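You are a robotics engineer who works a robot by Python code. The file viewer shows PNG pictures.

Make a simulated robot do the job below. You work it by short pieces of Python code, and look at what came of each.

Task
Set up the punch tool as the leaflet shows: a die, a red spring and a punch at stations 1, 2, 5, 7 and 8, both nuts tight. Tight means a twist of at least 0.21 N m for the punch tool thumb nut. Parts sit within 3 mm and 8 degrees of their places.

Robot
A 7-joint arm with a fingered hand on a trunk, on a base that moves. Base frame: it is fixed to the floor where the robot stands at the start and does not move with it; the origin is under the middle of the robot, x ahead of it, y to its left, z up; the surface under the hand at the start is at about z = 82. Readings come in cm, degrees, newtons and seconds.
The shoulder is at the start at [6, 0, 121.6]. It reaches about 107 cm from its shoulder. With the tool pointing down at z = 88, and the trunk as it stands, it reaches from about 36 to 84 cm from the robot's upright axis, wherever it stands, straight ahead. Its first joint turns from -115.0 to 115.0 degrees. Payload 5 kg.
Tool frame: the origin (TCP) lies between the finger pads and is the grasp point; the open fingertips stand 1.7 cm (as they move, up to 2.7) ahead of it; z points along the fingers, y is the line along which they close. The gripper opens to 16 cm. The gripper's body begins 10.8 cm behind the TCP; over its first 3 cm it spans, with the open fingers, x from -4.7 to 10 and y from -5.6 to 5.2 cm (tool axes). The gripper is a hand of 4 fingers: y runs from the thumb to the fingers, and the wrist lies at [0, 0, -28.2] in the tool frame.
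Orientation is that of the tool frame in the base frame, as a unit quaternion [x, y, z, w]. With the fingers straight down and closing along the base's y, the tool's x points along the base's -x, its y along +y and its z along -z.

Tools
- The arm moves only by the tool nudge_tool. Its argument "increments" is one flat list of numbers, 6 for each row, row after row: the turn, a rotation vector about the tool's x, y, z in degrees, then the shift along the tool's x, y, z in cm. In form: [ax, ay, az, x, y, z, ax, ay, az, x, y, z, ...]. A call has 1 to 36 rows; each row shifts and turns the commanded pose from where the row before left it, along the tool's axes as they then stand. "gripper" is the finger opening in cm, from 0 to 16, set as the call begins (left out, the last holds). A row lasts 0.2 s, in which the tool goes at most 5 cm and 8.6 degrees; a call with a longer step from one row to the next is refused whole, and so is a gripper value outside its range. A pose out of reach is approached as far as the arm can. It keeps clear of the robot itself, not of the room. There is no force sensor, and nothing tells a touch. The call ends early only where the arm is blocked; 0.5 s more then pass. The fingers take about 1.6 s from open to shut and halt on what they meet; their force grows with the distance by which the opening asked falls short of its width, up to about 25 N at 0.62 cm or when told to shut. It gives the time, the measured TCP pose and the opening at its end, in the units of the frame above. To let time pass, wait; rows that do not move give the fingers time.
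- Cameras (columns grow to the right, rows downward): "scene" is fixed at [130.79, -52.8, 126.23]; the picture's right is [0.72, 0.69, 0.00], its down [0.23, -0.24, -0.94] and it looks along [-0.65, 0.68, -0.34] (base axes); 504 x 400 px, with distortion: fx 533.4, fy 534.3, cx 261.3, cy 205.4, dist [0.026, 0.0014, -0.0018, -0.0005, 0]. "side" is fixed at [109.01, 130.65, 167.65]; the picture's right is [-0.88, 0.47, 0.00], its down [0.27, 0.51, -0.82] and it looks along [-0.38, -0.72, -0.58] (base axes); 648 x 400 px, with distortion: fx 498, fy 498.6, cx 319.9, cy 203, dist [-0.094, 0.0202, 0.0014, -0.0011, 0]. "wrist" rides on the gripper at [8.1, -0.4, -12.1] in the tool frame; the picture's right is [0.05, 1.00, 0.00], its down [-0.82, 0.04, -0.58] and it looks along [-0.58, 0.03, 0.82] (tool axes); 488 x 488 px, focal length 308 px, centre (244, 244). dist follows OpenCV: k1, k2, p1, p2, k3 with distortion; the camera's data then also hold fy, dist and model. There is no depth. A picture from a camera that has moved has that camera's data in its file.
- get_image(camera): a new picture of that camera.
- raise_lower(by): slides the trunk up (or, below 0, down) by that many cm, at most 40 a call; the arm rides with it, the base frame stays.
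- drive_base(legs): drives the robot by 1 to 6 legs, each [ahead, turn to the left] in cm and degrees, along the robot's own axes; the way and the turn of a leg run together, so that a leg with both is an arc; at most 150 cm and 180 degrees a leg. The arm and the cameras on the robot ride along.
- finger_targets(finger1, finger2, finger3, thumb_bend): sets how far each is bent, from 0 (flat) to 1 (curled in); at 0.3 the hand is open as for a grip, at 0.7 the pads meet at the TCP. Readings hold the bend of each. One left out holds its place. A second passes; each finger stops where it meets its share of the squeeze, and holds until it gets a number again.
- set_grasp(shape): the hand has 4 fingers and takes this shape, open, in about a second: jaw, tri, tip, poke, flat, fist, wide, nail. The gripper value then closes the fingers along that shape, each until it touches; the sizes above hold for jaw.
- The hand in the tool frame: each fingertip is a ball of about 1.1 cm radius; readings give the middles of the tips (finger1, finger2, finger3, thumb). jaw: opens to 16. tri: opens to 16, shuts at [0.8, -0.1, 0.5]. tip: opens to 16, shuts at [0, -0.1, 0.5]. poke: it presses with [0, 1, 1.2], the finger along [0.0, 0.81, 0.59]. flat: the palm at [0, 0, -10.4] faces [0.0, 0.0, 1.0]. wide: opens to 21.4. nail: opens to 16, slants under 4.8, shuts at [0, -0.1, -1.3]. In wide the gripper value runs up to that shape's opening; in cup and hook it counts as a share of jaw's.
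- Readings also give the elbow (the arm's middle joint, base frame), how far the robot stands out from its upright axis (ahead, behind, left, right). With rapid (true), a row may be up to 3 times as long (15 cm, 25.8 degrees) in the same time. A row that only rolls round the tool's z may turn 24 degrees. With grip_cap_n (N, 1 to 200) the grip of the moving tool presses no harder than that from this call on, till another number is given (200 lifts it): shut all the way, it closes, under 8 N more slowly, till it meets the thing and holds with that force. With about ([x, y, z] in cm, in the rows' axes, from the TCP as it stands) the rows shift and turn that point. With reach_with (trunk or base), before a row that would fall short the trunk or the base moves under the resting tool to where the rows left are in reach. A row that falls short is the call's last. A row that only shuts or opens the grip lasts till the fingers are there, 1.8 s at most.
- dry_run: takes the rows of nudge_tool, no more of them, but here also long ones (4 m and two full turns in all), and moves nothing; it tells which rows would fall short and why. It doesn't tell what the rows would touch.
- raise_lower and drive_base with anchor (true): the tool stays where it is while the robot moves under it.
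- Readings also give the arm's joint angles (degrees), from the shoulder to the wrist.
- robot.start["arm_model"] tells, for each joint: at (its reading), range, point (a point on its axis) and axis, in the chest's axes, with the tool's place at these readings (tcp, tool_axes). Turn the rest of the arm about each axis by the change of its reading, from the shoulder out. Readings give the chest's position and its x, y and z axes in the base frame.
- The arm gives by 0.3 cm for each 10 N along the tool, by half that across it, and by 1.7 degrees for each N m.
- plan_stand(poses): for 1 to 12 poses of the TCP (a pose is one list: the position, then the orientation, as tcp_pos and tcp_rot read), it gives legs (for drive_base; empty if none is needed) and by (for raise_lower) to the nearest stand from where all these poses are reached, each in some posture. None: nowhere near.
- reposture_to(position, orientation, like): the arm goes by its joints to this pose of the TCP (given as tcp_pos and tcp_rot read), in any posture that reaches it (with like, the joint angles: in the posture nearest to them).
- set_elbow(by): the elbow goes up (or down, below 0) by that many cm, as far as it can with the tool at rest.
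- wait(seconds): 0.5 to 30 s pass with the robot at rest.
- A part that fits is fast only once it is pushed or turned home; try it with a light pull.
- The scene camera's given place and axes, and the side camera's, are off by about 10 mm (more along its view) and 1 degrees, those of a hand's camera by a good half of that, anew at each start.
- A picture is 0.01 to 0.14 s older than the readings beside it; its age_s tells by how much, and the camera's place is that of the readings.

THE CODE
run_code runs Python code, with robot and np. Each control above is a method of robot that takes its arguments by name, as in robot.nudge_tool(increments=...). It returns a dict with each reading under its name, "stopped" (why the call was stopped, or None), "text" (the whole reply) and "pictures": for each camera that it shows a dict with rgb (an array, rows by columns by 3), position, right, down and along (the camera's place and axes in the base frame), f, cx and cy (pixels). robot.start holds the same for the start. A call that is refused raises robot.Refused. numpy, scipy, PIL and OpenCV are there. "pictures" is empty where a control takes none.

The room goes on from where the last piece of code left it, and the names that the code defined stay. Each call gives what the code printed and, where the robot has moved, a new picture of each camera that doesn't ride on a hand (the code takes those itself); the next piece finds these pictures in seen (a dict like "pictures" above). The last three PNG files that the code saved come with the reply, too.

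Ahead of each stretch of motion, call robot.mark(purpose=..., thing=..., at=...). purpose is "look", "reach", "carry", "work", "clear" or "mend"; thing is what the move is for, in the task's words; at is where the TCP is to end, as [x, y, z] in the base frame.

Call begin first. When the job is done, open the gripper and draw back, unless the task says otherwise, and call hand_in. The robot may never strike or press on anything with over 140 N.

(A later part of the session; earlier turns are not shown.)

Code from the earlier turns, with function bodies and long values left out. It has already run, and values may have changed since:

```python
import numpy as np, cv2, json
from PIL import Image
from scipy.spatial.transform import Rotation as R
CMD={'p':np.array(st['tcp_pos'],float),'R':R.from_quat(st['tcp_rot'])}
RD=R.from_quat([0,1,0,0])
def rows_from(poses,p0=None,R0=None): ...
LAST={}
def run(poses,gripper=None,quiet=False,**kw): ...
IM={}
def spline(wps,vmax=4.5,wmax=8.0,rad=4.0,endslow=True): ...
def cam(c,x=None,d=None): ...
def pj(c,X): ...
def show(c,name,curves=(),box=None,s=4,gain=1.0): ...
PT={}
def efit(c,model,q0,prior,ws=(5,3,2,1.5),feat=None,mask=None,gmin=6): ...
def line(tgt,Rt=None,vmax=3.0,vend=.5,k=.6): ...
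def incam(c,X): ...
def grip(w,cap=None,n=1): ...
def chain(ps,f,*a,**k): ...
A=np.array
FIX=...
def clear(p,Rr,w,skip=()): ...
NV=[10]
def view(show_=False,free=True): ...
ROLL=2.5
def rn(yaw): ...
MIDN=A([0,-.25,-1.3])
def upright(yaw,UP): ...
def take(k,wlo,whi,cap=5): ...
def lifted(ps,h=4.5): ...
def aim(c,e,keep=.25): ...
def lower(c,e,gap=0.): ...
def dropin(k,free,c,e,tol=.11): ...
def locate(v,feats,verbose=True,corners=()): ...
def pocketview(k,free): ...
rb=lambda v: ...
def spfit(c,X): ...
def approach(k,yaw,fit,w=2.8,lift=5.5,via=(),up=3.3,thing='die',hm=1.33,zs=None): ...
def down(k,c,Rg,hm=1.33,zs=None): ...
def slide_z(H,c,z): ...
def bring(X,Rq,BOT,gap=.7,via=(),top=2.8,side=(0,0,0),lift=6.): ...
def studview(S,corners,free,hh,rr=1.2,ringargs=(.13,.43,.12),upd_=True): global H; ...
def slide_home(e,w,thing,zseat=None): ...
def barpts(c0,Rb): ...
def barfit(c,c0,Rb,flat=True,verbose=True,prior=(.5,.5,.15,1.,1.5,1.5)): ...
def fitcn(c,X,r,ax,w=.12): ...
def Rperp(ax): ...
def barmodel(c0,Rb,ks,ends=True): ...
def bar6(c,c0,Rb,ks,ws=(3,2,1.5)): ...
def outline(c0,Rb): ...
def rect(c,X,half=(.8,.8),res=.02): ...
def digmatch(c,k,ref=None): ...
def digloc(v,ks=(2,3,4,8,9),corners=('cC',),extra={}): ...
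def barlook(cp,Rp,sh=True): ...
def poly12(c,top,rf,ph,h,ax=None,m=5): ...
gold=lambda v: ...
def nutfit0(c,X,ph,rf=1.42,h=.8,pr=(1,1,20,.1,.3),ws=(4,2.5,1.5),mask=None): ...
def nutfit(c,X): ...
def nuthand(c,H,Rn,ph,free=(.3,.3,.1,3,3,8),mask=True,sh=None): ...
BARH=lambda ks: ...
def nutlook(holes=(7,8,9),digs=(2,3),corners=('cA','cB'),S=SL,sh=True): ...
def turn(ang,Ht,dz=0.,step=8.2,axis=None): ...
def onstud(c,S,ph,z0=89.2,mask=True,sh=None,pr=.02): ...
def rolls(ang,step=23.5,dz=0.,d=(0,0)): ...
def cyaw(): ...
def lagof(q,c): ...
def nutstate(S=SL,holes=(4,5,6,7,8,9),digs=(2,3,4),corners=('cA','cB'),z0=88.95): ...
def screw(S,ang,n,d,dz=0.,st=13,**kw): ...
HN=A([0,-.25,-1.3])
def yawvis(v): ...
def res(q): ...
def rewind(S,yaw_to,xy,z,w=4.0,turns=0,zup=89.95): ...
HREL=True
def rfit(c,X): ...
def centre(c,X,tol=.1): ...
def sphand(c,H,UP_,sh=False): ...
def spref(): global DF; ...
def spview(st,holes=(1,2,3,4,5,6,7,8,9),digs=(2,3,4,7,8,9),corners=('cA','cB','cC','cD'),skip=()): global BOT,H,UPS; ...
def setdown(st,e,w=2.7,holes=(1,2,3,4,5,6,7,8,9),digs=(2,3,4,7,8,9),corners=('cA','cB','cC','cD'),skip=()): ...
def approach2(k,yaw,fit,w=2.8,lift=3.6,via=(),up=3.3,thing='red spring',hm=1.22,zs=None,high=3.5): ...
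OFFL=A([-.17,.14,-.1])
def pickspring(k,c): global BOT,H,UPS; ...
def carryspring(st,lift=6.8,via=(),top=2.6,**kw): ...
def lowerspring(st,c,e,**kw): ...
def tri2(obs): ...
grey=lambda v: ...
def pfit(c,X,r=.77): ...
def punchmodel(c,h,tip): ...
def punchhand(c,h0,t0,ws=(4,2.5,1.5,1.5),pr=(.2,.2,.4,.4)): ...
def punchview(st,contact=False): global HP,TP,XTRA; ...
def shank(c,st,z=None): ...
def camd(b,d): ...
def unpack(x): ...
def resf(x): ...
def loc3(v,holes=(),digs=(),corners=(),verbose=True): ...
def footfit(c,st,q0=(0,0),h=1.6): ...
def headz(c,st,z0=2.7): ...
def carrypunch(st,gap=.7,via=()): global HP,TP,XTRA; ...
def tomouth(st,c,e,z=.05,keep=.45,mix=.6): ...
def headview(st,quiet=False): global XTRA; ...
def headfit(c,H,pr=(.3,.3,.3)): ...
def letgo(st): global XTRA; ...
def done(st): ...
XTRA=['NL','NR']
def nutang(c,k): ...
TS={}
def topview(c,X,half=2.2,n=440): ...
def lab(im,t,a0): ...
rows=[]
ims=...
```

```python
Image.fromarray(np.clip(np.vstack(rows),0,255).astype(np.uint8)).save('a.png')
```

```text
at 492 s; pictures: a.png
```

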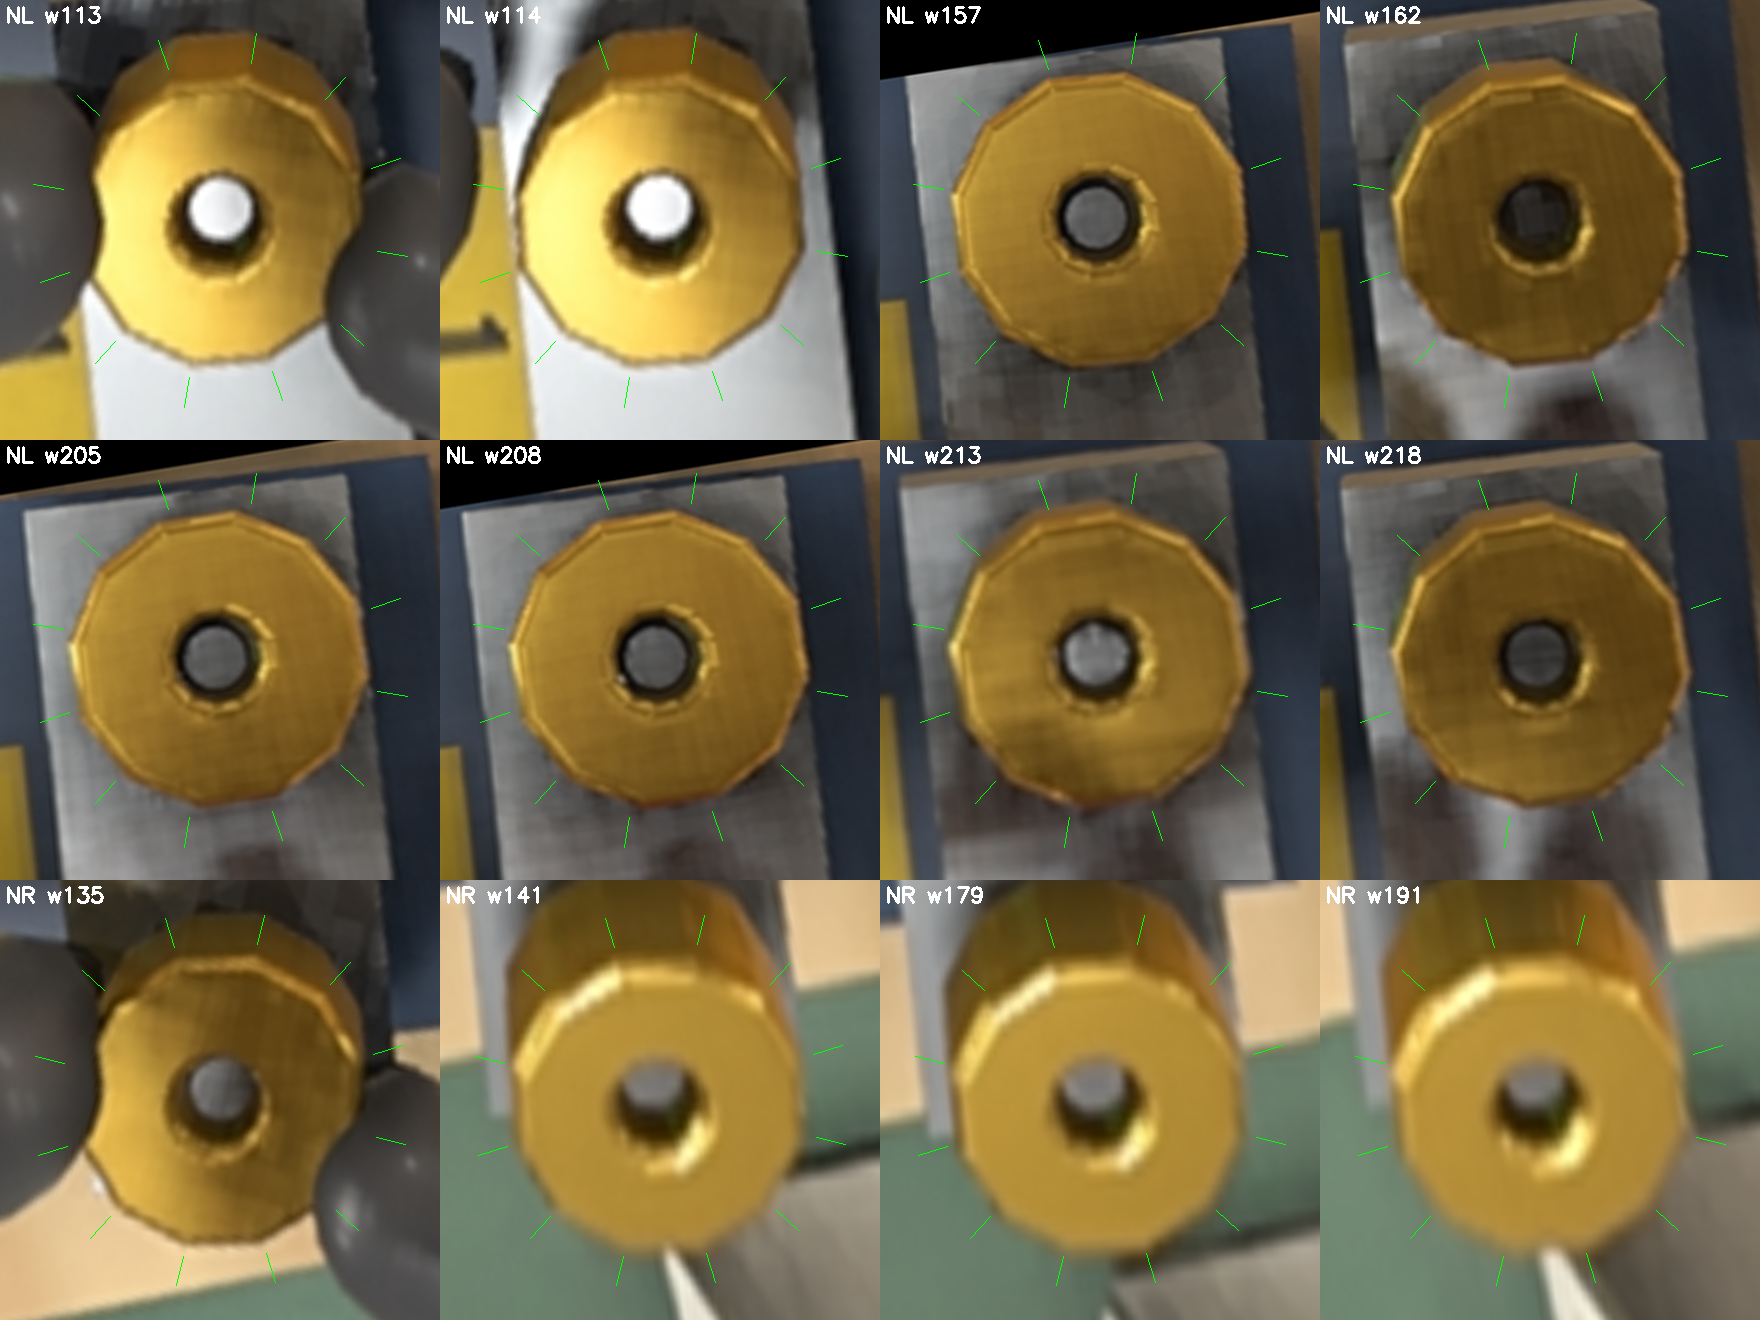

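```python
for kk,ns in (('NL',range(104,117)),('NR',range(129,138))):
    for n in ns:
        k='w%d'%n
        if k not in IM: continue
        c=cam(k); pc,Rc=IM[k]['cmd']; y=lambda Rr:(Rr*RD.inv()).as_euler('ZYX',degrees=True)
        if np.linalg.norm(c['tp'][:2]-PT[kk][:2])>3: continue
        o=nutang(c,kk)[0]; ft=IM[k]['fingertips']
        print(kk,k,'cmd',np.round(pc,2),np.round(y(Rc),1),'true',np.round(c['tp'],2),'%.1f'%y(c['tR'])[0],'phase',o[1],o[0],'lag %.1f'%((o[1]-y(c['tR'])[0]+15)%30-15),'w',IM[k]['gripper_width'],ft[1],ft[3],ft[0],ft[2])
print(LAST['shape'],HREL,ROLL,MIDN,HN, LAST['text'])
```

```text
NL w104 cmd [44.38 40.14 89.57] [109.5   0.    0. ] true [44.4  39.9  89.69] 109.5 phase 22.3 0.38 lag 2.8 w 1.76 [-0.01, 2.37, 0.69] [-0.08, -2.63, 0.35] [2.95, 1.17, 0.71] [-2.98, 1.05, 0.71]
NL w105 cmd [44.36 40.1  89.58] [30.5  0.   0. ] true [44.52 39.83 89.59] 30.7 phase 3.9 0.14 lag 3.2 w 1.27 [-0.01, 2.37, 0.69] [0.07, -2.19, 0.38] [2.97, 0.18, 0.22] [-2.95, 0.1, 0.33]
NL w106 cmd [44.34 40.06 89.6 ] [-48.5   0.    0. ] true [44.33 39.9  89.83] -48.4 phase 21.2 0.26 lag 9.6 w 1.22 [-0.01, 2.37, 0.69] [0.03, -2.16, 0.25] [3.03, 0.07, 0.36] [-2.95, 0.1, 0.33]
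NL w107 cmd [44.61 40.3  88.11] [-39.2   0.    2.5] true [44.72 40.   88.08] -39.4 phase 19.2 0.13 lag -1.4 w 5.0 [0.04, 3.1, -1.16] [-0.07, -3.9, -0.92] [3.05, 12.22, -1.21] [-2.92, 12.32, -1.34]
NL w108 cmd [44.5  40.43 87.69] [-39.2   0.    2.5] true [44.7  40.41 87.66] -39.4 phase 19.0 0.12 lag -1.6 w 3.92 [0.0, 3.06, -1.21] [0.01, -3.19, -1.38] [2.94, 12.45, -1.53] [-3.01, 12.49, -1.47]
NL w109 cmd [44.4  40.3  87.69] [-39.2   0.    2.5] true [44.61 40.31 87.67] -39.4 phase 18.9 0.14 lag -1.7 w 2.19 [0.03, 1.8, -1.19] [-0.01, -2.67, -1.46] [2.96, 10.83, -0.33] [-2.97, 10.89, -0.32]
NL w110 cmd [44.47 40.2  87.69] [-59.2   0.    2.5] true [44.73 40.13 87.57] -58.7 phase 10.4 0.09 lag 9.1 w 2.17 [-0.01, 2.02, -1.09] [-0.01, -2.67, -1.46] [3.03, 9.85, 0.3] [-2.98, 9.89, 0.27]
NL w111 cmd [44.5  40.11 87.69] [-73.2   0.    2.5] true [44.71 40.12 87.5 ] -73.2 phase 3.5 0.12 lag -13.3 w 2.16 [-0.01, 2.02, -1.09] [-0.01, -2.67, -1.46] [3.03, 9.85, 0.3] [-2.98, 9.89, 0.27]
NL w112 cmd [44.54 39.93 87.69] [-88.2   0.    2.5] true [44.77 39.99 87.61] -88.2 phase 3.9 0.11 lag 2.1 w 2.15 [-0.01, 2.02, -1.09] [0.02, -2.55, -1.5] [3.03, 9.85, 0.3] [-3.05, 9.42, 0.41]
NL w113 cmd [44.54 39.86 87.69] [-100.2    0.     2.5] true [44.71 39.38 87.51] -100.5 phase 3.7 0.14 lag 14.2 w 2.13 [-0.01, 1.95, -1.2] [0.02, -2.62, -1.4] [3.03, 9.85, 0.3] [-3.05, 9.42, 0.41]
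NL w114 cmd [44.54 39.86 87.69] [-100.2    0.     2.5] true [44.76 39.69 87.66] -100.5 phase 4.0 0.25 lag 14.5 w 4.07 [-0.02, 3.12, -1.13] [-0.05, -3.33, -1.35] [2.97, 12.28, -1.3] [-2.99, 12.39, -1.49]
NR w129 cmd [47.42 12.23 89.6 ] [50.  0.  0.] true [47.6  12.14 89.96] 49.8 phase 8.4 0.32 lag -11.4 w 1.46 [-0.08, 2.41, 0.57] [-0.01, -2.24, 0.3] [2.95, 0.69, 0.48] [-2.99, 0.41, 0.58]
NR w130 cmd [47.7  12.44 89.  ] [-52.6   0.    2.5] true [47.81 12.38 89.09] -52.7 phase 5.9 0.19 lag -1.4 w 4.42 [0.03, 3.06, -1.13] [0.03, -3.55, -1.26] [3.03, 12.01, -1.09] [-2.98, 12.06, -1.07]
NR w131 cmd [47.62 12.38 87.52] [-52.6   0.    2.5] true [47.81 12.35 87.66] -52.7 phase 4.7 0.16 lag -2.6 w 3.88 [0.02, 3.02, -1.14] [0.08, -3.32, -1.41] [2.99, 12.19, -1.21] [-3.01, 11.6, -0.67]
NR w132 cmd [47.62 12.38 87.52] [-52.6   0.    2.5] true [47.79 12.4  87.59] -52.8 phase 6.2 0.12 lag -1.0 w 2.22 [-0.04, 1.86, -1.38] [0.02, -2.67, -1.39] [2.99, 10.98, -0.41] [-3.03, 11.29, -0.51]
NR w133 cmd [47.68 12.25 87.52] [-72.6   0.    2.5] true [47.9  12.23 87.54] -72.2 phase 20.3 0.11 lag 2.5 w 2.15 [-0.04, 1.86, -1.38] [0.02, -2.67, -1.39] [2.99, 10.42, 0.13] [-2.95, 9.49, 0.54]
NR w134 cmd [47.69 12.14 87.52] [-88.6   0.    2.5] true [47.9  12.07 87.65] -88.3 phase 8.2 0.11 lag 6.5 w 2.11 [-0.04, 1.86, -1.38] [0.02, -2.67, -1.39] [3.01, 10.0, 0.39] [-3.06, 9.56, 0.37]
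NR w135 cmd [47.67 12.08 87.52] [-105.6    0.     2.5] true [47.79 11.64 87.6 ] -105.9 phase 1.9 0.14 lag -12.2 w 2.09 [-0.04, 1.86, -1.38] [0.02, -2.67, -1.39] [3.01, 10.0, 0.39] [-3.06, 9.56, 0.37]
nail True 2.5 [ 0.   -0.25 -1.3 ] [ 0.   -0.25 -1.3 ] t: 492.0
tcp_pos: [40.92, 35.9, 104.25]
tcp_rot: [0.67, 0.742, 0.023, 0.024]
gripper_width: 4.21
shape: nail
bend: [0.03, 0.63, 0.03, 0.47]
fingertips: [[2.98, 12.2, -1.17], [-0.01, 3.35, -1.17], [-3.07, 12.14, -1.22], [0.01, -3.56, -1.39]]
joint angles: [16.4, 6.4, -21.5, 133.6, -7.9, 42.7, -10.5]
elbow: [10.71, 32.54, 159.63]
joints allow a turn about the tool's z of: [310.0, -160.0]
trunk travel left (down, up): [-82.5, 16.5]
robot x, y, heading: [-0.96, 25.49, 46.4]
stands out: [49.4, 30.2, 34.5, 35.2]
chest position: [-1.0, 25.4, 121.54]
chest axes: [[0.6884, 0.7253, -0.0001], [-0.7253, 0.6884, 0.0], [0.0001, 0.0001, 1.0]]
at 492 s; pictures: none, as the robot has not moved
```

```python
FIX['sL']=(PT['NL'][:2],PT['NL'][:2],1.5,88.97); FIX['sR']=(PT['NR'][:2],PT['NR'][:2],1.5,88.97)
def npose(k,yaw,dz=0.):
    Rg=rn(yaw); return A([PT[k][0],PT[k][1],88.96+dz])-Rg.apply(MIDN),Rg
for k,sk in (('NL','sL'),('NR','sR')):
    for yw in (-58,-80,-102):
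        q,Rg=npose(k,yw); print(k,yw,np.round(q,2),clear(q,Rg,3.9,[sk,'bar','base']),clear(q,Rg,2.2,[sk,'bar','base']))
q,Rg=npose('NL',-58); t=q+[0,0,1.6]+OFFL
ps=spline([(t+[0,0,4.5],Rg),(t,Rg)],rad=3)
print([clear(a,b,3.9,['sL']) for a,b in ps])
robot.mark(purpose='mend',thing='thumb nut',at=[float(x) for x in q])
run(ps+ps[-1:],gripper=3.9)
def nutview(k,free=True):
    global XTRA
    XTRA=[]; v=view(free=free); c=loc3(v,(1,4,6,7),(2,3,4,7,8,9),('cA','cB','cC','cD'),verbose=False)
    Xn=PT[k]; out=[]
    for a0 in (0,7.5,15,22.5):
        mm=lambda q:poly12(c,A([q[0],q[1],Xn[2]]),1.45,q[2],.81,m=7)
        q,i=efit(c,mm,[Xn[0],Xn[1],a0],[.3,.3,20],ws=(4,2.5,1.5,1.5),gmin=5,mask=(None if LAST['gripper_width']>3 else lambda uv,X,N:np.abs(c['tR'].inv().apply(N)[:,1])<.8))
        out.append((i['med'],q,mm(q)[0]))
    med,q,cv=min(out,key=lambda t:t[0]); top=A([q[0],q[1],Xn[2]]); yw=(c['tR']*RD.inv()).as_euler('ZYX',degrees=True)[0]
    print(k,'phase %.1f med %.2f yaw %.1f'%(q[2]%30,med,yw),'off',top-Xn,'in tool',incam(c,top),'tcp',c['tp'],'cmd-true',CMD['p']-c['tp'],LAST['gripper_width'])
    show(c,'a.png',[cv],(130,130,370,330),4,1.3); return c,top,q[2]%30
c,top,ph=nutview('NL')
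```

```text
NL -58 [44.69 40.12 87.67] (1.8, 'S1') (1.6, 'S1')
NL -80 [44.74 40.01 87.67] (2.9, 'S1') (2.4, 'S1')
NL -102 [44.73 39.89 87.67] (2.3, 'S1') (2.0, 'S1')
NR -58 [47.78 12.28 87.67] (3.9, 'S8') (3.9, 'S8')
NR -80 [47.82 12.17 87.67] (5.0, 'S8') (4.7, 'S8')
NR -102 [47.82 12.05 87.67] (4.2, 'S8') (3.8, 'S8')
[(11.0, 'S1'), (8.4, 'S1'), (5.9, 'S1'), (3.3, 'S1'), (2.2, 'S1'), (1.7, 'bar')]
t 493.7 tcp [44.43, 40.47, 89.14] rpy [  2.51  -0.04 -58.15] w 3.82 stopped None J [26.1, 31.6, -7.4, 127.4, 8.4, 22.4, -36.6]
w220 cmd-meas [-0.1  -0.04 -0.07] [-0.04  0.03  0.09]
NL phase 10.4 med 0.21 yaw -58.1 off [-0.01 -0.    0.  ] in tool [-0.19 -0.37  0.29] tcp [44.62 40.3  89.25] cmd-true [-0.09 -0.04 -0.08] 3.82
at 494 s; pictures: scene, side, a.png
```

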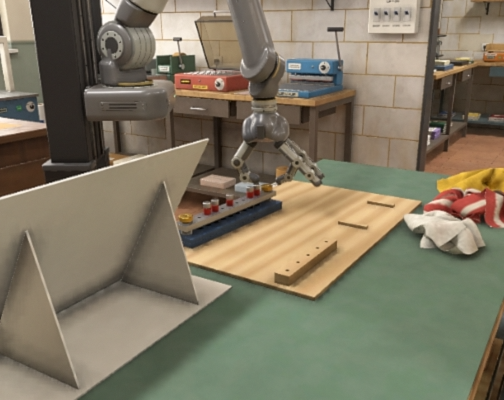

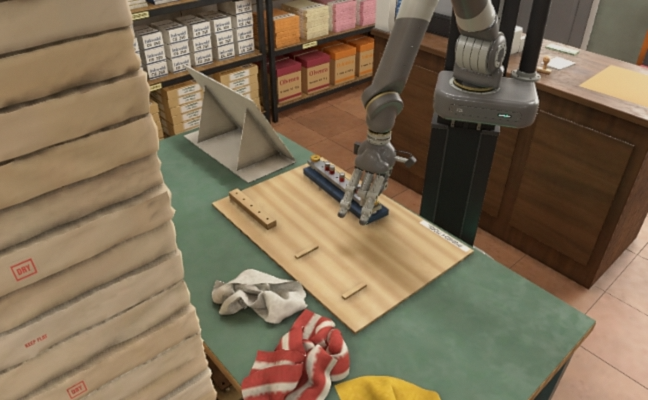

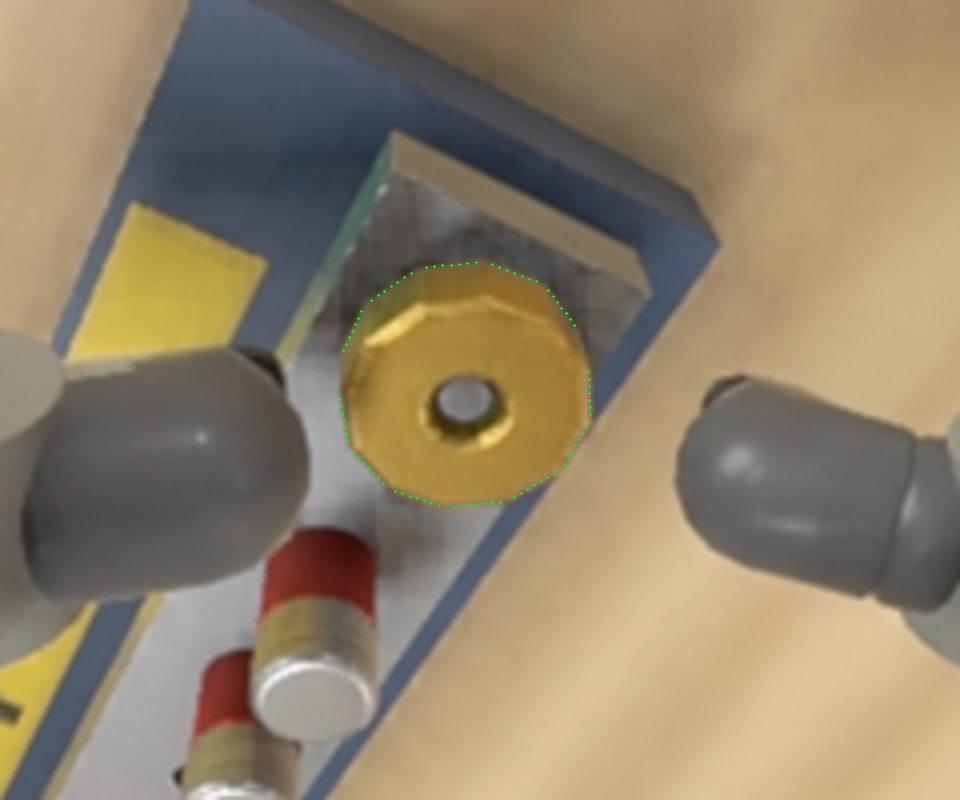

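```python
q,Rg=npose('NL',-58); t=aim(c,c['tp']-q,.6); print(t-CMD['p'])
run(line(t,Rg,vend=.35))
c,top,ph=nutview('NL'); h=incam(c,top)
if abs(h[0])<.17 and abs(h[1]+.3)<.25 and 87.5<c['tp'][2]<87.8:
    r=grip(0,200); print(r['fingertips']); c,top,ph=nutview('NL',False)
```

```text
[ 0.05 -0.11 -1.59]
t 494.8 tcp [44.47, 39.99, 87.63] rpy [  2.51  -0.04 -58.15] w 3.82 stopped None J [27.3, 33.8, -6.4, 127.2, 9.5, 20.0, -36.9]
w221 cmd-meas [-0.07  0.05 -0.18] [-0.02  0.14  0.2 ]
NL phase 9.9 med 0.14 yaw -58.2 off [-0.02  0.05  0.  ] in tool [ 0.03 -0.17 -1.26] tcp [44.62 40.1  87.69] cmd-true [-0.05  0.05 -0.1 ] 3.82
t 497.0 tcp [44.5, 40.0, 87.6] rpy [  2.41  -0.1  -57.9 ] w 2.26 stopped None J [27.4, 33.8, -6.4, 127.1, 9.4, 20.0, -37.0]
[[3.02, 9.71, 0.43], [-0.02, 2.1, -1.18], [-2.96, 9.79, 0.35], [-0.01, -2.45, -1.44]]
w222 cmd-meas [-0.09  0.05 -0.15] [ 0.03  0.1  -0.04]
NL phase 9.5 med 0.26 yaw -58.0 off [-0.01  0.02  0.  ] in tool [ 0.01 -0.18 -1.22] tcp [44.63 40.09 87.73] cmd-true [-0.06  0.06 -0.14] 2.26
at 497 s; pictures: scene, side, a.png
```

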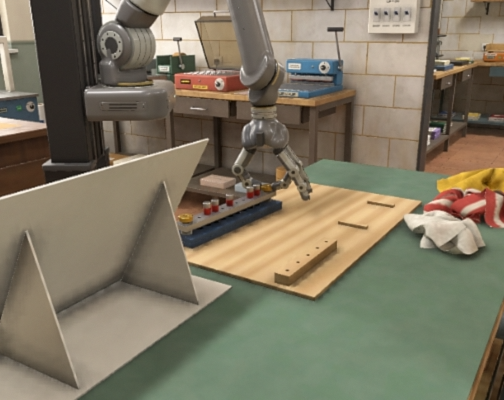

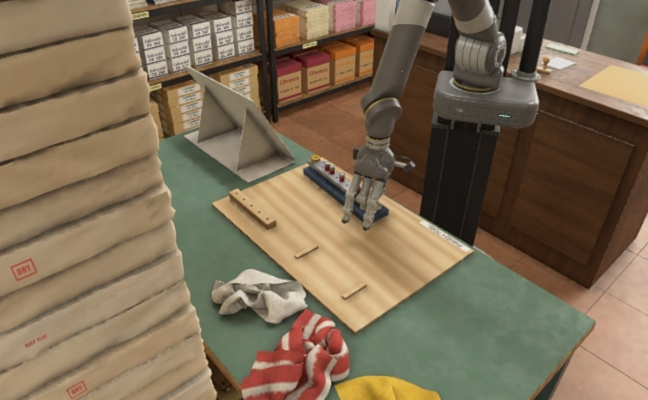

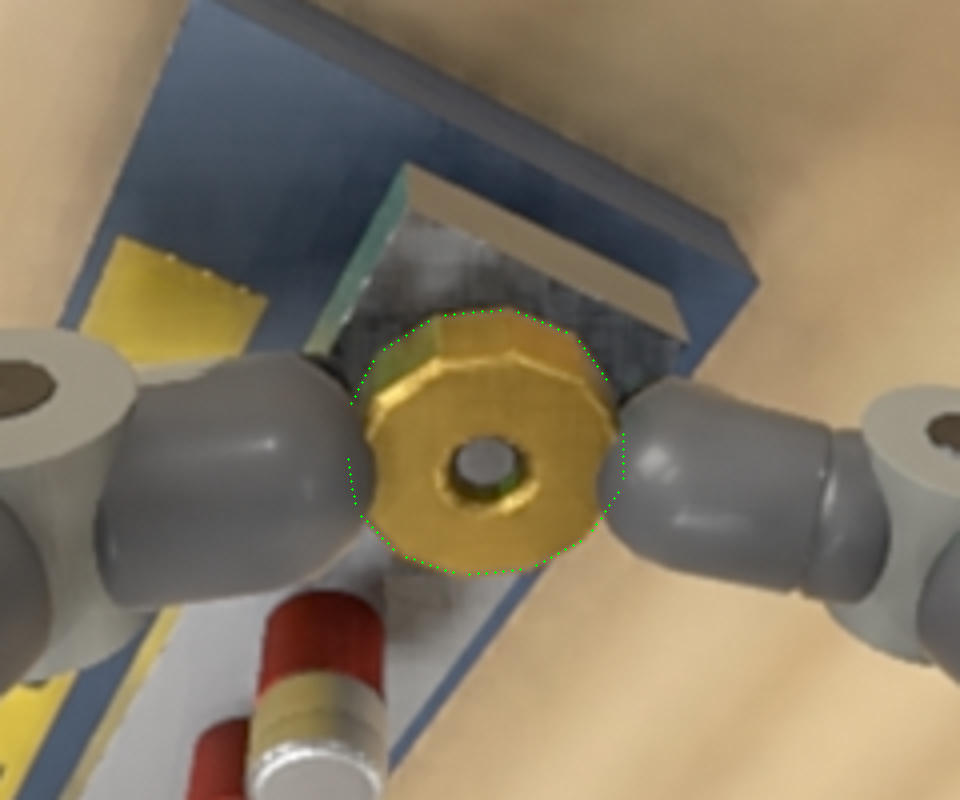

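```python
def twist(k,c,top,ang,n=3):
    off=c['tp']-top; off[2]=0; p=CMD['p'].copy(); R0_=CMD['R']; ps=[]
    for j in range(1,n+1):
        Z=R.from_euler('z',-ang*j/n,degrees=True); ps.append((p+Z.apply(off)-off,Z*R0_))
    r=run(ps); print(r['fingertips'][1],r['fingertips'][3]); return nutview(k,False)
c,top,ph=twist('NL',c,top,21)
```

```text
t 498.0 tcp [44.64, 39.64, 87.76] rpy [  2.36   0.01 -78.88] w 2.17 stopped None J [22.1, 34.2, -12.1, 127.1, 16.4, 20.9, -22.5]
[-0.04, 2.04, -1.12] [-0.01, -2.47, -1.39]
w223 cmd-meas [-0.14  0.41 -0.18] [ 0.05 -0.08 -0.07]
NL phase 7.6 med 0.26 yaw -78.9 off [-0.02  0.03  0.  ] in tool [ 0.41 -0.24 -1.21] tcp [44.77 39.64 87.74] cmd-true [-0.17  0.43 -0.16] 2.17
at 498 s; pictures: scene, side, a.png
```

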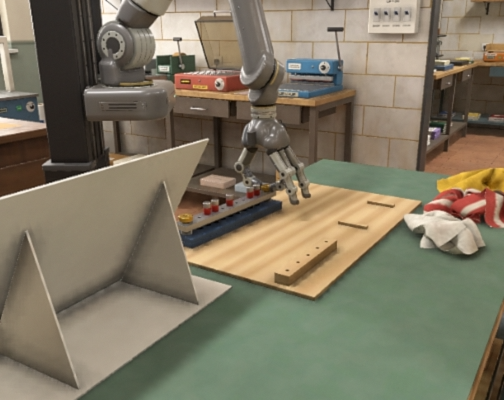

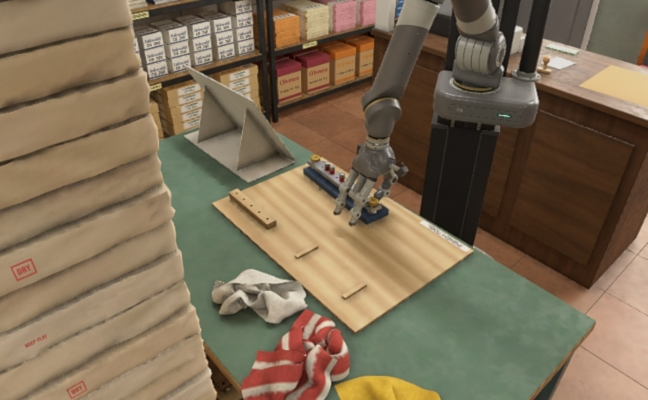

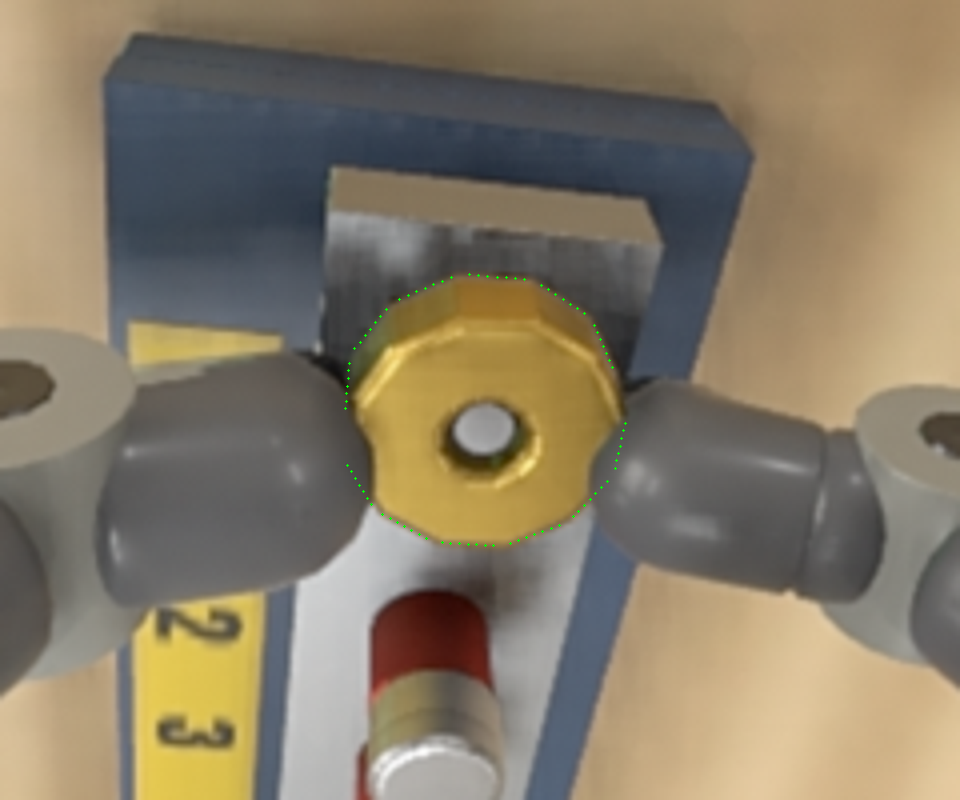

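```python
def twist(k,ang,n=3,r0=.22):
    yw=cyaw(); a=np.radians(yw+90); off=r0*A([np.cos(a),np.sin(a),0]); p=CMD['p'].copy(); R0_=CMD['R']; ps=[]
    for j in range(1,n+1):
        Z=R.from_euler('z',-ang*j/n,degrees=True); ps.append((p+Z.apply(off)-off,Z*R0_))
    r=run(ps); print(r['fingertips'][1],r['fingertips'][3]); return nutview(k,False)
c,top,ph=twist('NL',20)
```

```text
t 499.0 tcp [44.51, 39.55, 87.85] rpy [  2.49   0.44 -99.  ] w 2.17 stopped None J [17.1, 34.6, -17.3, 127.4, 23.2, 21.8, -8.6]
[-0.02, 2.01, -1.3] [-0.01, -2.47, -1.39]
w224 cmd-meas [-0.11  0.67 -0.32] [-0.33  0.32  0.03]
NL phase 9.8 med 0.26 yaw -99.0 off [-0.04  0.03  0.  ] in tool [ 0.45 -0.31 -1.04] tcp [44.67 39.49 87.92] cmd-true [-0.07  0.5  -0.33] 2.17
at 499 s; pictures: scene, side, a.png
```

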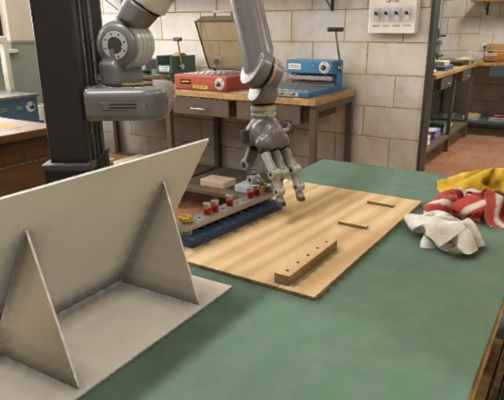

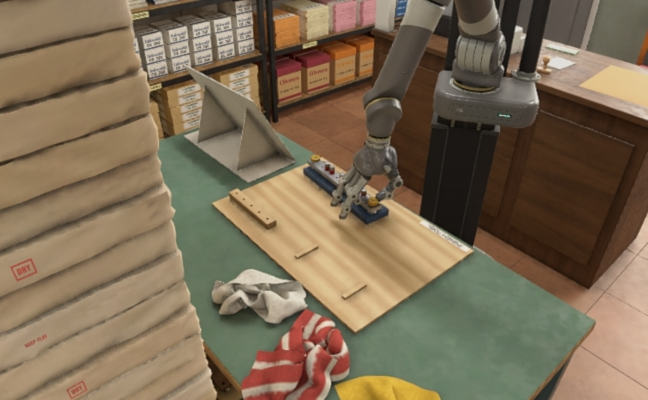

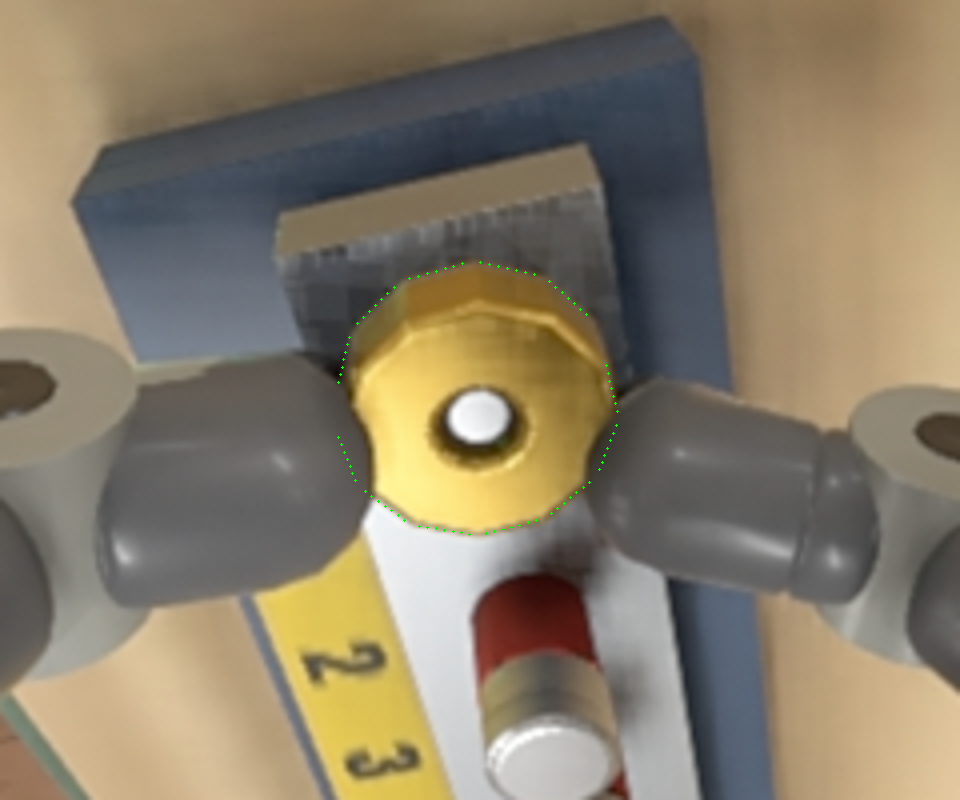

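```python
J0=A(LAST['joint angles']) if 'joint angles' in LAST else None
cA_=c
robot.mark(purpose='clear',thing='thumb nut',at=[44.6,39.9,92.5])
r=grip(3.9); print(r['fingertips'])
c,top,ph=nutview('NL')
print(J0, LAST.get('joint angles'))
for n in (113,114,221,222,223,224,NV[0]): yawvis('w%d'%n)
```

```text
t 500.7 tcp [44.71, 39.66, 87.68] rpy [  2.42   0.2  -99.24] w 3.97 stopped None J [16.7, 34.8, -17.5, 127.2, 23.2, 22.0, -8.2]
[[3.0, 12.49, -1.51], [-0.03, 2.97, -1.19], [-3.01, 12.55, -1.52], [-0.05, -3.29, -1.39]]
w225 cmd-meas [-0.08  0.41 -0.4 ] [-0.17  0.02  0.21]
NL phase 9.6 med 0.25 yaw -99.3 off [-0.02  0.02  0.  ] in tool [ 0.26 -0.3  -1.15] tcp [44.72 39.67 87.8 ] cmd-true [-0.12  0.32 -0.22] 3.97
[ 17.1  34.6 -17.3 127.4  23.2  21.8  -8.6] [16.7, 34.8, -17.5, 127.2, 23.2, 22.0, -8.2]
w113 ['kb2', 'kb3', 'kb4', 'kb5', 'kb6', 'kb7', 'kb8', 'kb9', 'cC'] cmd-true [-0.19  0.37  0.13] [ 0.13 -0.17  0.32]
w114 ['kb2', 'kb3', 'kb4', 'kb5', 'kb6', 'kb7', 'kb8', 'kb9', 'cA', 'cB', 'cC'] cmd-true [-0.21  0.18  0.05] [ 0.15 -0.13  0.29]
w221 ['kb6', 'kb7', 'kb8', 'cA', 'cB'] cmd-true [-0.05  0.08 -0.09] [0.03 0.16 0.29]
w222 ['kb4', 'kb6', 'kb7', 'kb8', 'cA', 'cB', 'cC', 'cD'] cmd-true [-0.07  0.08 -0.06] [0.25 0.15 0.02]
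w223 ['kb3', 'kb4', 'kb6', 'kb8', 'cA', 'cB', 'cC', 'cD'] cmd-true [-0.15  0.43 -0.18] [0.17 0.   0.07]
w224 ['kb6', 'cA', 'cB', 'cC', 'cD'] cmd-true [-0.07  0.49 -0.33] [-0.23  0.31 -0.09]
w225 ['kb1', 'kb6', 'kb9', 'cA', 'cB', 'cC'] cmd-true [-0.13  0.32 -0.22] [-0.14 -0.    0.26]
at 501 s; pictures: scene, side, a.png
```

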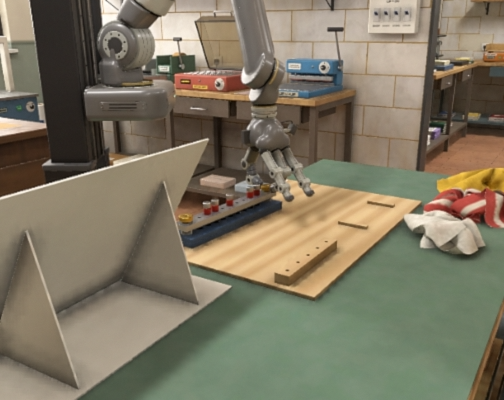

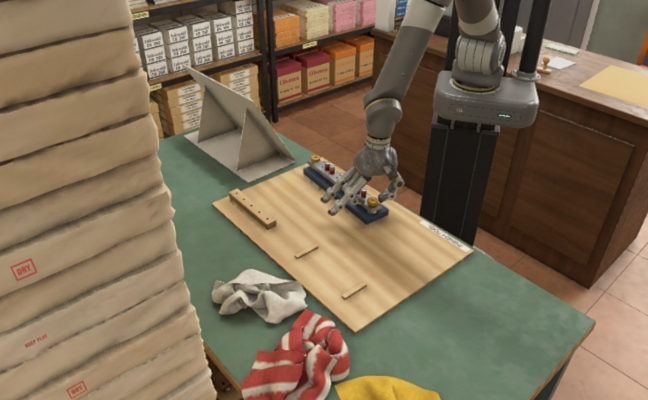

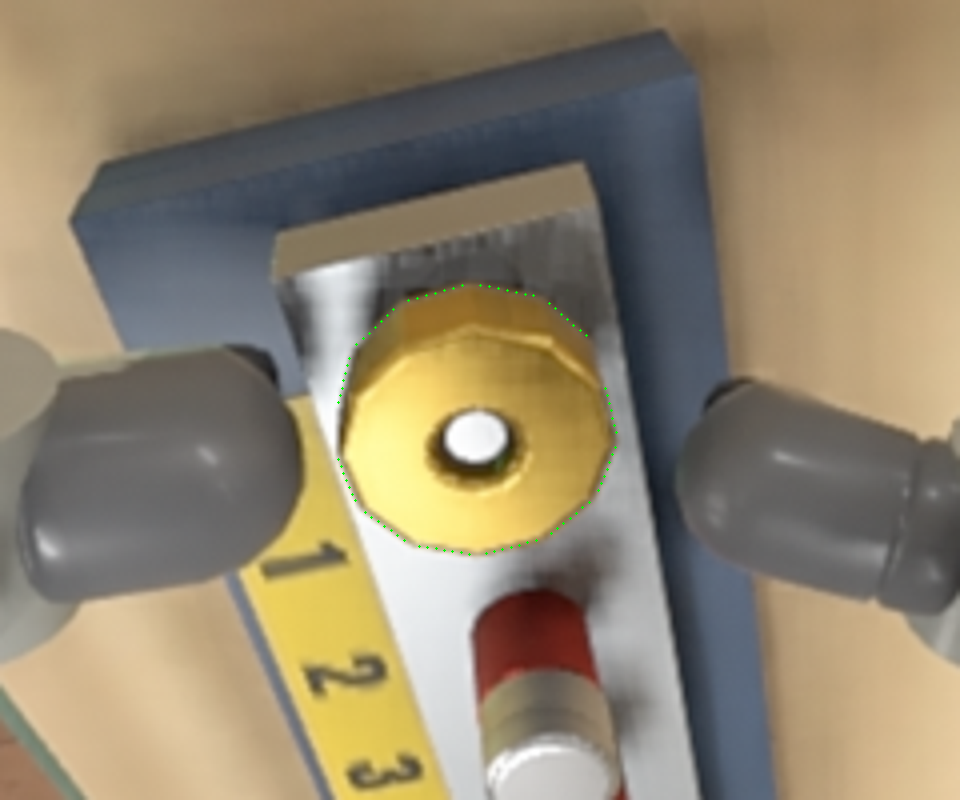

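```python
for n in (107,108,109,110,111,112,130,131,132,133,134,135,136):
    if 'w%d'%n in IM:
        try: yawvis('w%d'%n)
        except Exception as ex: print(n,ex)
```

```text
w107 ['kb6', 'kb7', 'kb8', 'kb9', 'cB', 'cD'] cmd-true [-0.08  0.24 -0.02] [-0.07 -0.05  0.17]
w108 ['kb6', 'kb7', 'kb8', 'kb9', 'cA', 'cB'] cmd-true [-0.2   0.03  0.05] [ 0.06 -0.    0.14]
w109 ['kb3', 'kb6', 'kb7', 'kb8', 'cA'] cmd-true [-0.21 -0.01  0.03] [-0.11 -0.04  0.25]
w110 ['kb3', 'kb4', 'kb5', 'kb6', 'kb7', 'kb8', 'kb9', 'cA', 'cB'] cmd-true [-0.25  0.06  0.12] [ 0.05  0.09 -0.55]
w111 ['kb2', 'kb3', 'kb4', 'kb5', 'kb6', 'kb7', 'kb8', 'kb9', 'cC'] cmd-true [-0.21 -0.12  0.13] [ 0.04 -0.05  0.1 ]
w112 ['kb1', 'kb2', 'kb3', 'kb4', 'kb5', 'kb6', 'kb7', 'kb8', 'kb9', 'cA', 'cB', 'cC'] cmd-true [-0.23 -0.04  0.11] [-0.    0.04 -0.02]
w130 ['kb1', 'kb2', 'kb3', 'cC'] cmd-true [-0.1   0.05 -0.11] [-0.11 -0.05  0.12]
w131 ['kb1', 'kb2', 'kb3', 'cC', 'cD'] cmd-true [-0.19  0.03 -0.15] [-0.12 -0.08  0.13]
w132 ['kb1', 'kb2', 'kb3', 'cC'] cmd-true [-0.16 -0.01 -0.08] [-0.07 -0.19  0.18]
w133 ['kb1', 'kb2', 'cC', 'cD'] cmd-true [-0.22  0.03 -0.02] [ 0.02  0.11 -0.35]
w134 ['kb1', 'kb2', 'cD'] cmd-true [-0.21  0.08 -0.12] [-0.28  0.14 -0.32]
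w135 ['kb1', 'kb2', 'cD'] cmd-true [-0.12  0.43 -0.12] [0.16 0.17 0.19]
w136 ['kb1', 'kb2', 'cC', 'cD'] cmd-true [-0.14 -0.2  -0.1 ] [ 0.03  0.07 -0.34]
at 501 s; pictures: none, as the robot has not moved
```

```python
q,Rg=npose('NR',-56); t=q+[0,0,1.6]+A([-.12,.14,-.12]); p=CMD['p'].copy(); Rc=CMD['R']
ps=[(p+[0,0,z],Rc) for z in (.8,2.0)]
ps=chain(ps,spline,[(p+[0,0,5.4],Rc),(t+[0,0,4.0],Rg),(t,Rg)],rad=2.5)
cl=[clear(a,b,3.9,['sL','sR']) for a,b in ps]; print(cl); assert min(x[0] for x in cl[1:])>1.2
print(robot.dry_run(increments=rows_from(ps))['text'])
robot.mark(purpose='mend',thing='thumb nut',at=[float(x) for x in q])
run(ps+ps[-1:])
c,top,ph=nutview('NR')
```

```text
[(1.1, 'bar'), (2.2, 'bar'), (3.6, 'S1'), (3.4, 'S2'), (4.5, 'S2'), (3.4, 'S5'), (3.4, 'S7'), (3.5, 'S8'), (4.6, 'S8'), (2.8, 'bar'), (1.8, 'bar')]
every row is in reach
fingertips at the last pose, as now bent (base frame): [[56.3, 21.7, 91.3], [50.1, 13.9, 90.6], [59.6, 16.7, 91.3], [44.9, 10.4, 90.5]]
t 503.3 tcp [47.85, 12.1, 89.18] rpy [  2.51  -0.09 -56.21] w 3.97 stopped None J [62.1, 36.2, -8.4, 117.1, 8.1, 30.6, -78.0]
w226 cmd-meas [-0.21  0.4  -0.08] [-0.    0.08  0.37]
NR phase 6.1 med 0.12 yaw -56.4 off [-0.04  0.02  0.  ] in tool [ 0.18 -0.31  0.24] tcp [47.82 12.15 89.2 ] cmd-true [-0.17  0.28 -0.04] 3.97
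at 503 s; pictures: scene, side, a.png
```

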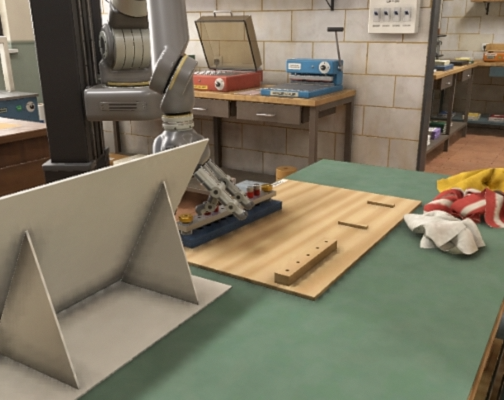

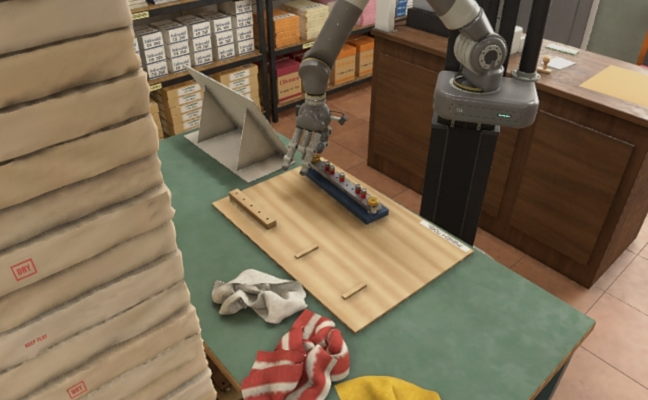

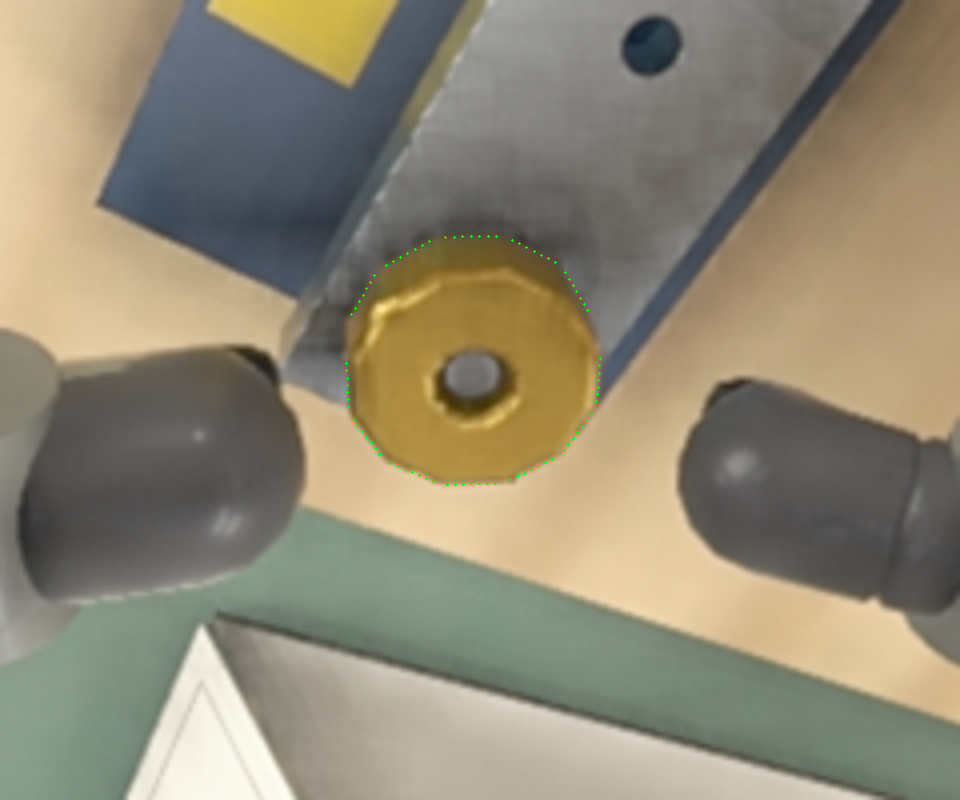

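```python
q,Rg=npose('NR',-56,dz=-.08); q=q+(top-PT['NR'])+Rg.apply([.04,0,0]); t=aim(c,c['tp']-q,.4); print(t-CMD['p'])
run(line(t,Rg,vend=.35))
c,top,ph=nutview('NR'); h=incam(c,top)
if abs(h[0])<.19 and abs(h[1]+.3)<.25 and 87.48<c['tp'][2]<87.75:
    r=grip(0,200); print(r['fingertips']); c,top,ph=nutview('NR',False)
```

```text
[-0.12  0.11 -1.64]
t 504.4 tcp [47.56, 12.38, 87.71] rpy [  2.41  -0.15 -55.95] w 3.97 stopped None J [62.8, 38.2, -7.4, 117.1, 9.0, 28.2, -78.1]
w227 cmd-meas [-0.25  0.35 -0.2 ] [ 0.13  0.15 -0.13]
NR phase 7.2 med 0.14 yaw -55.9 off [-0.03  0.01  0.  ] in tool [-0.03 -0.25 -1.34] tcp [47.73 12.32 87.62] cmd-true [-0.19  0.21 -0.1 ] 3.97
t 505.9 tcp [47.64, 12.3, 87.4] rpy [  2.51  -0.1  -55.8 ] w 2.19 stopped None J [62.8, 38.3, -7.4, 117.1, 9.1, 28.2, -78.1]
[[3.02, 11.44, -0.65], [0.02, 2.04, -1.17], [-3.02, 10.95, -0.28], [0.03, -2.58, -1.34]]
w228 cmd-meas [-0.15  0.2  -0.01] [ 0.02  0.03 -0.18]
NR phase 7.7 med 0.11 yaw -55.9 off [-0.05  0.03  0.  ] in tool [-0.02 -0.26 -1.46] tcp [47.72 12.35 87.5 ] cmd-true [-0.19  0.19  0.02] 2.19
at 506 s; pictures: scene, side, a.png
```

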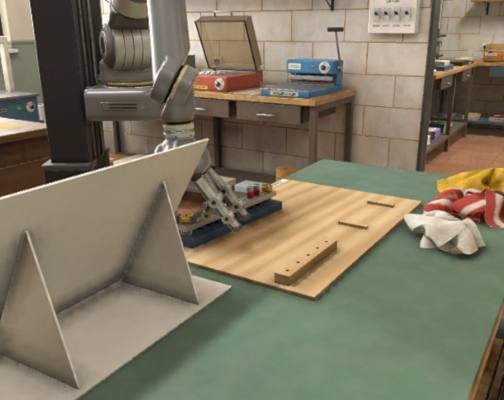

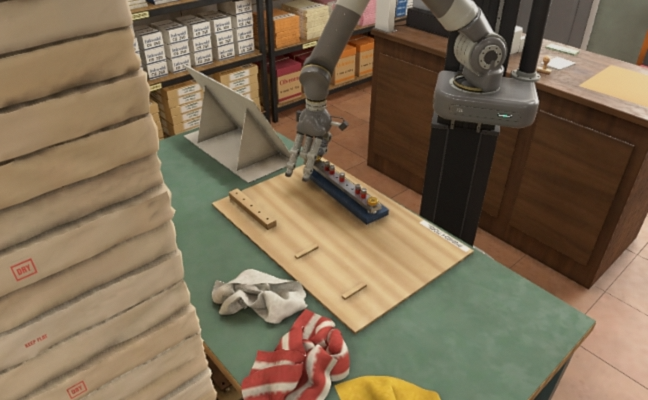

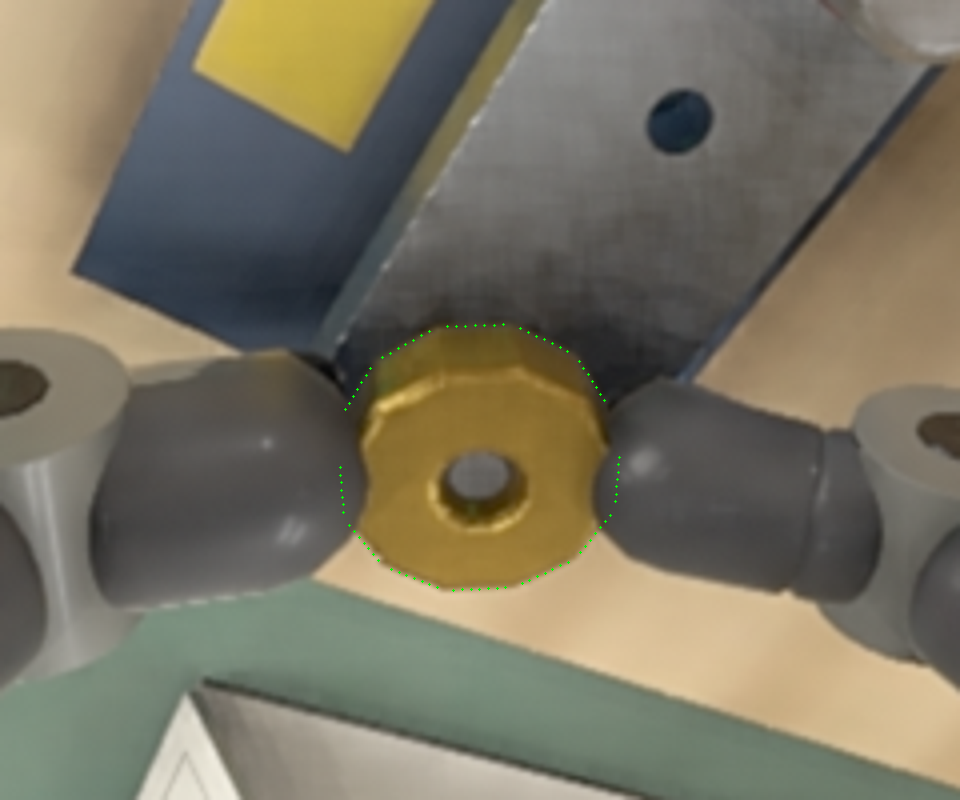

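```python
c,top,ph=twist('NR',18,r0=.3); yawvis('w%d'%NV[0])
```

```text
t 507.0 tcp [47.75, 12.21, 87.57] rpy [  2.52  -0.12 -73.33] w 2.17 stopped None J [58.8, 38.5, -11.8, 117.4, 14.7, 28.1, -65.2]
[0.02, 2.04, -1.17] [0.03, -2.58, -1.34]
w229 cmd-meas [-0.17  0.31 -0.08] [ 0.14 -0.02 -0.74]
NR phase 27.6 med 0.12 yaw -73.3 off [-0.04  0.03  0.  ] in tool [ 0.06 -0.23 -1.41] tcp [47.78 12.17 87.55] cmd-true [-0.2   0.28 -0.03] 2.17
w229 ['kb1', 'kb2', 'cC', 'cD'] cmd-true [-0.17  0.25 -0.07] [ 0.15  0.03 -1.  ]
at 507 s; pictures: scene, side, a.png
```

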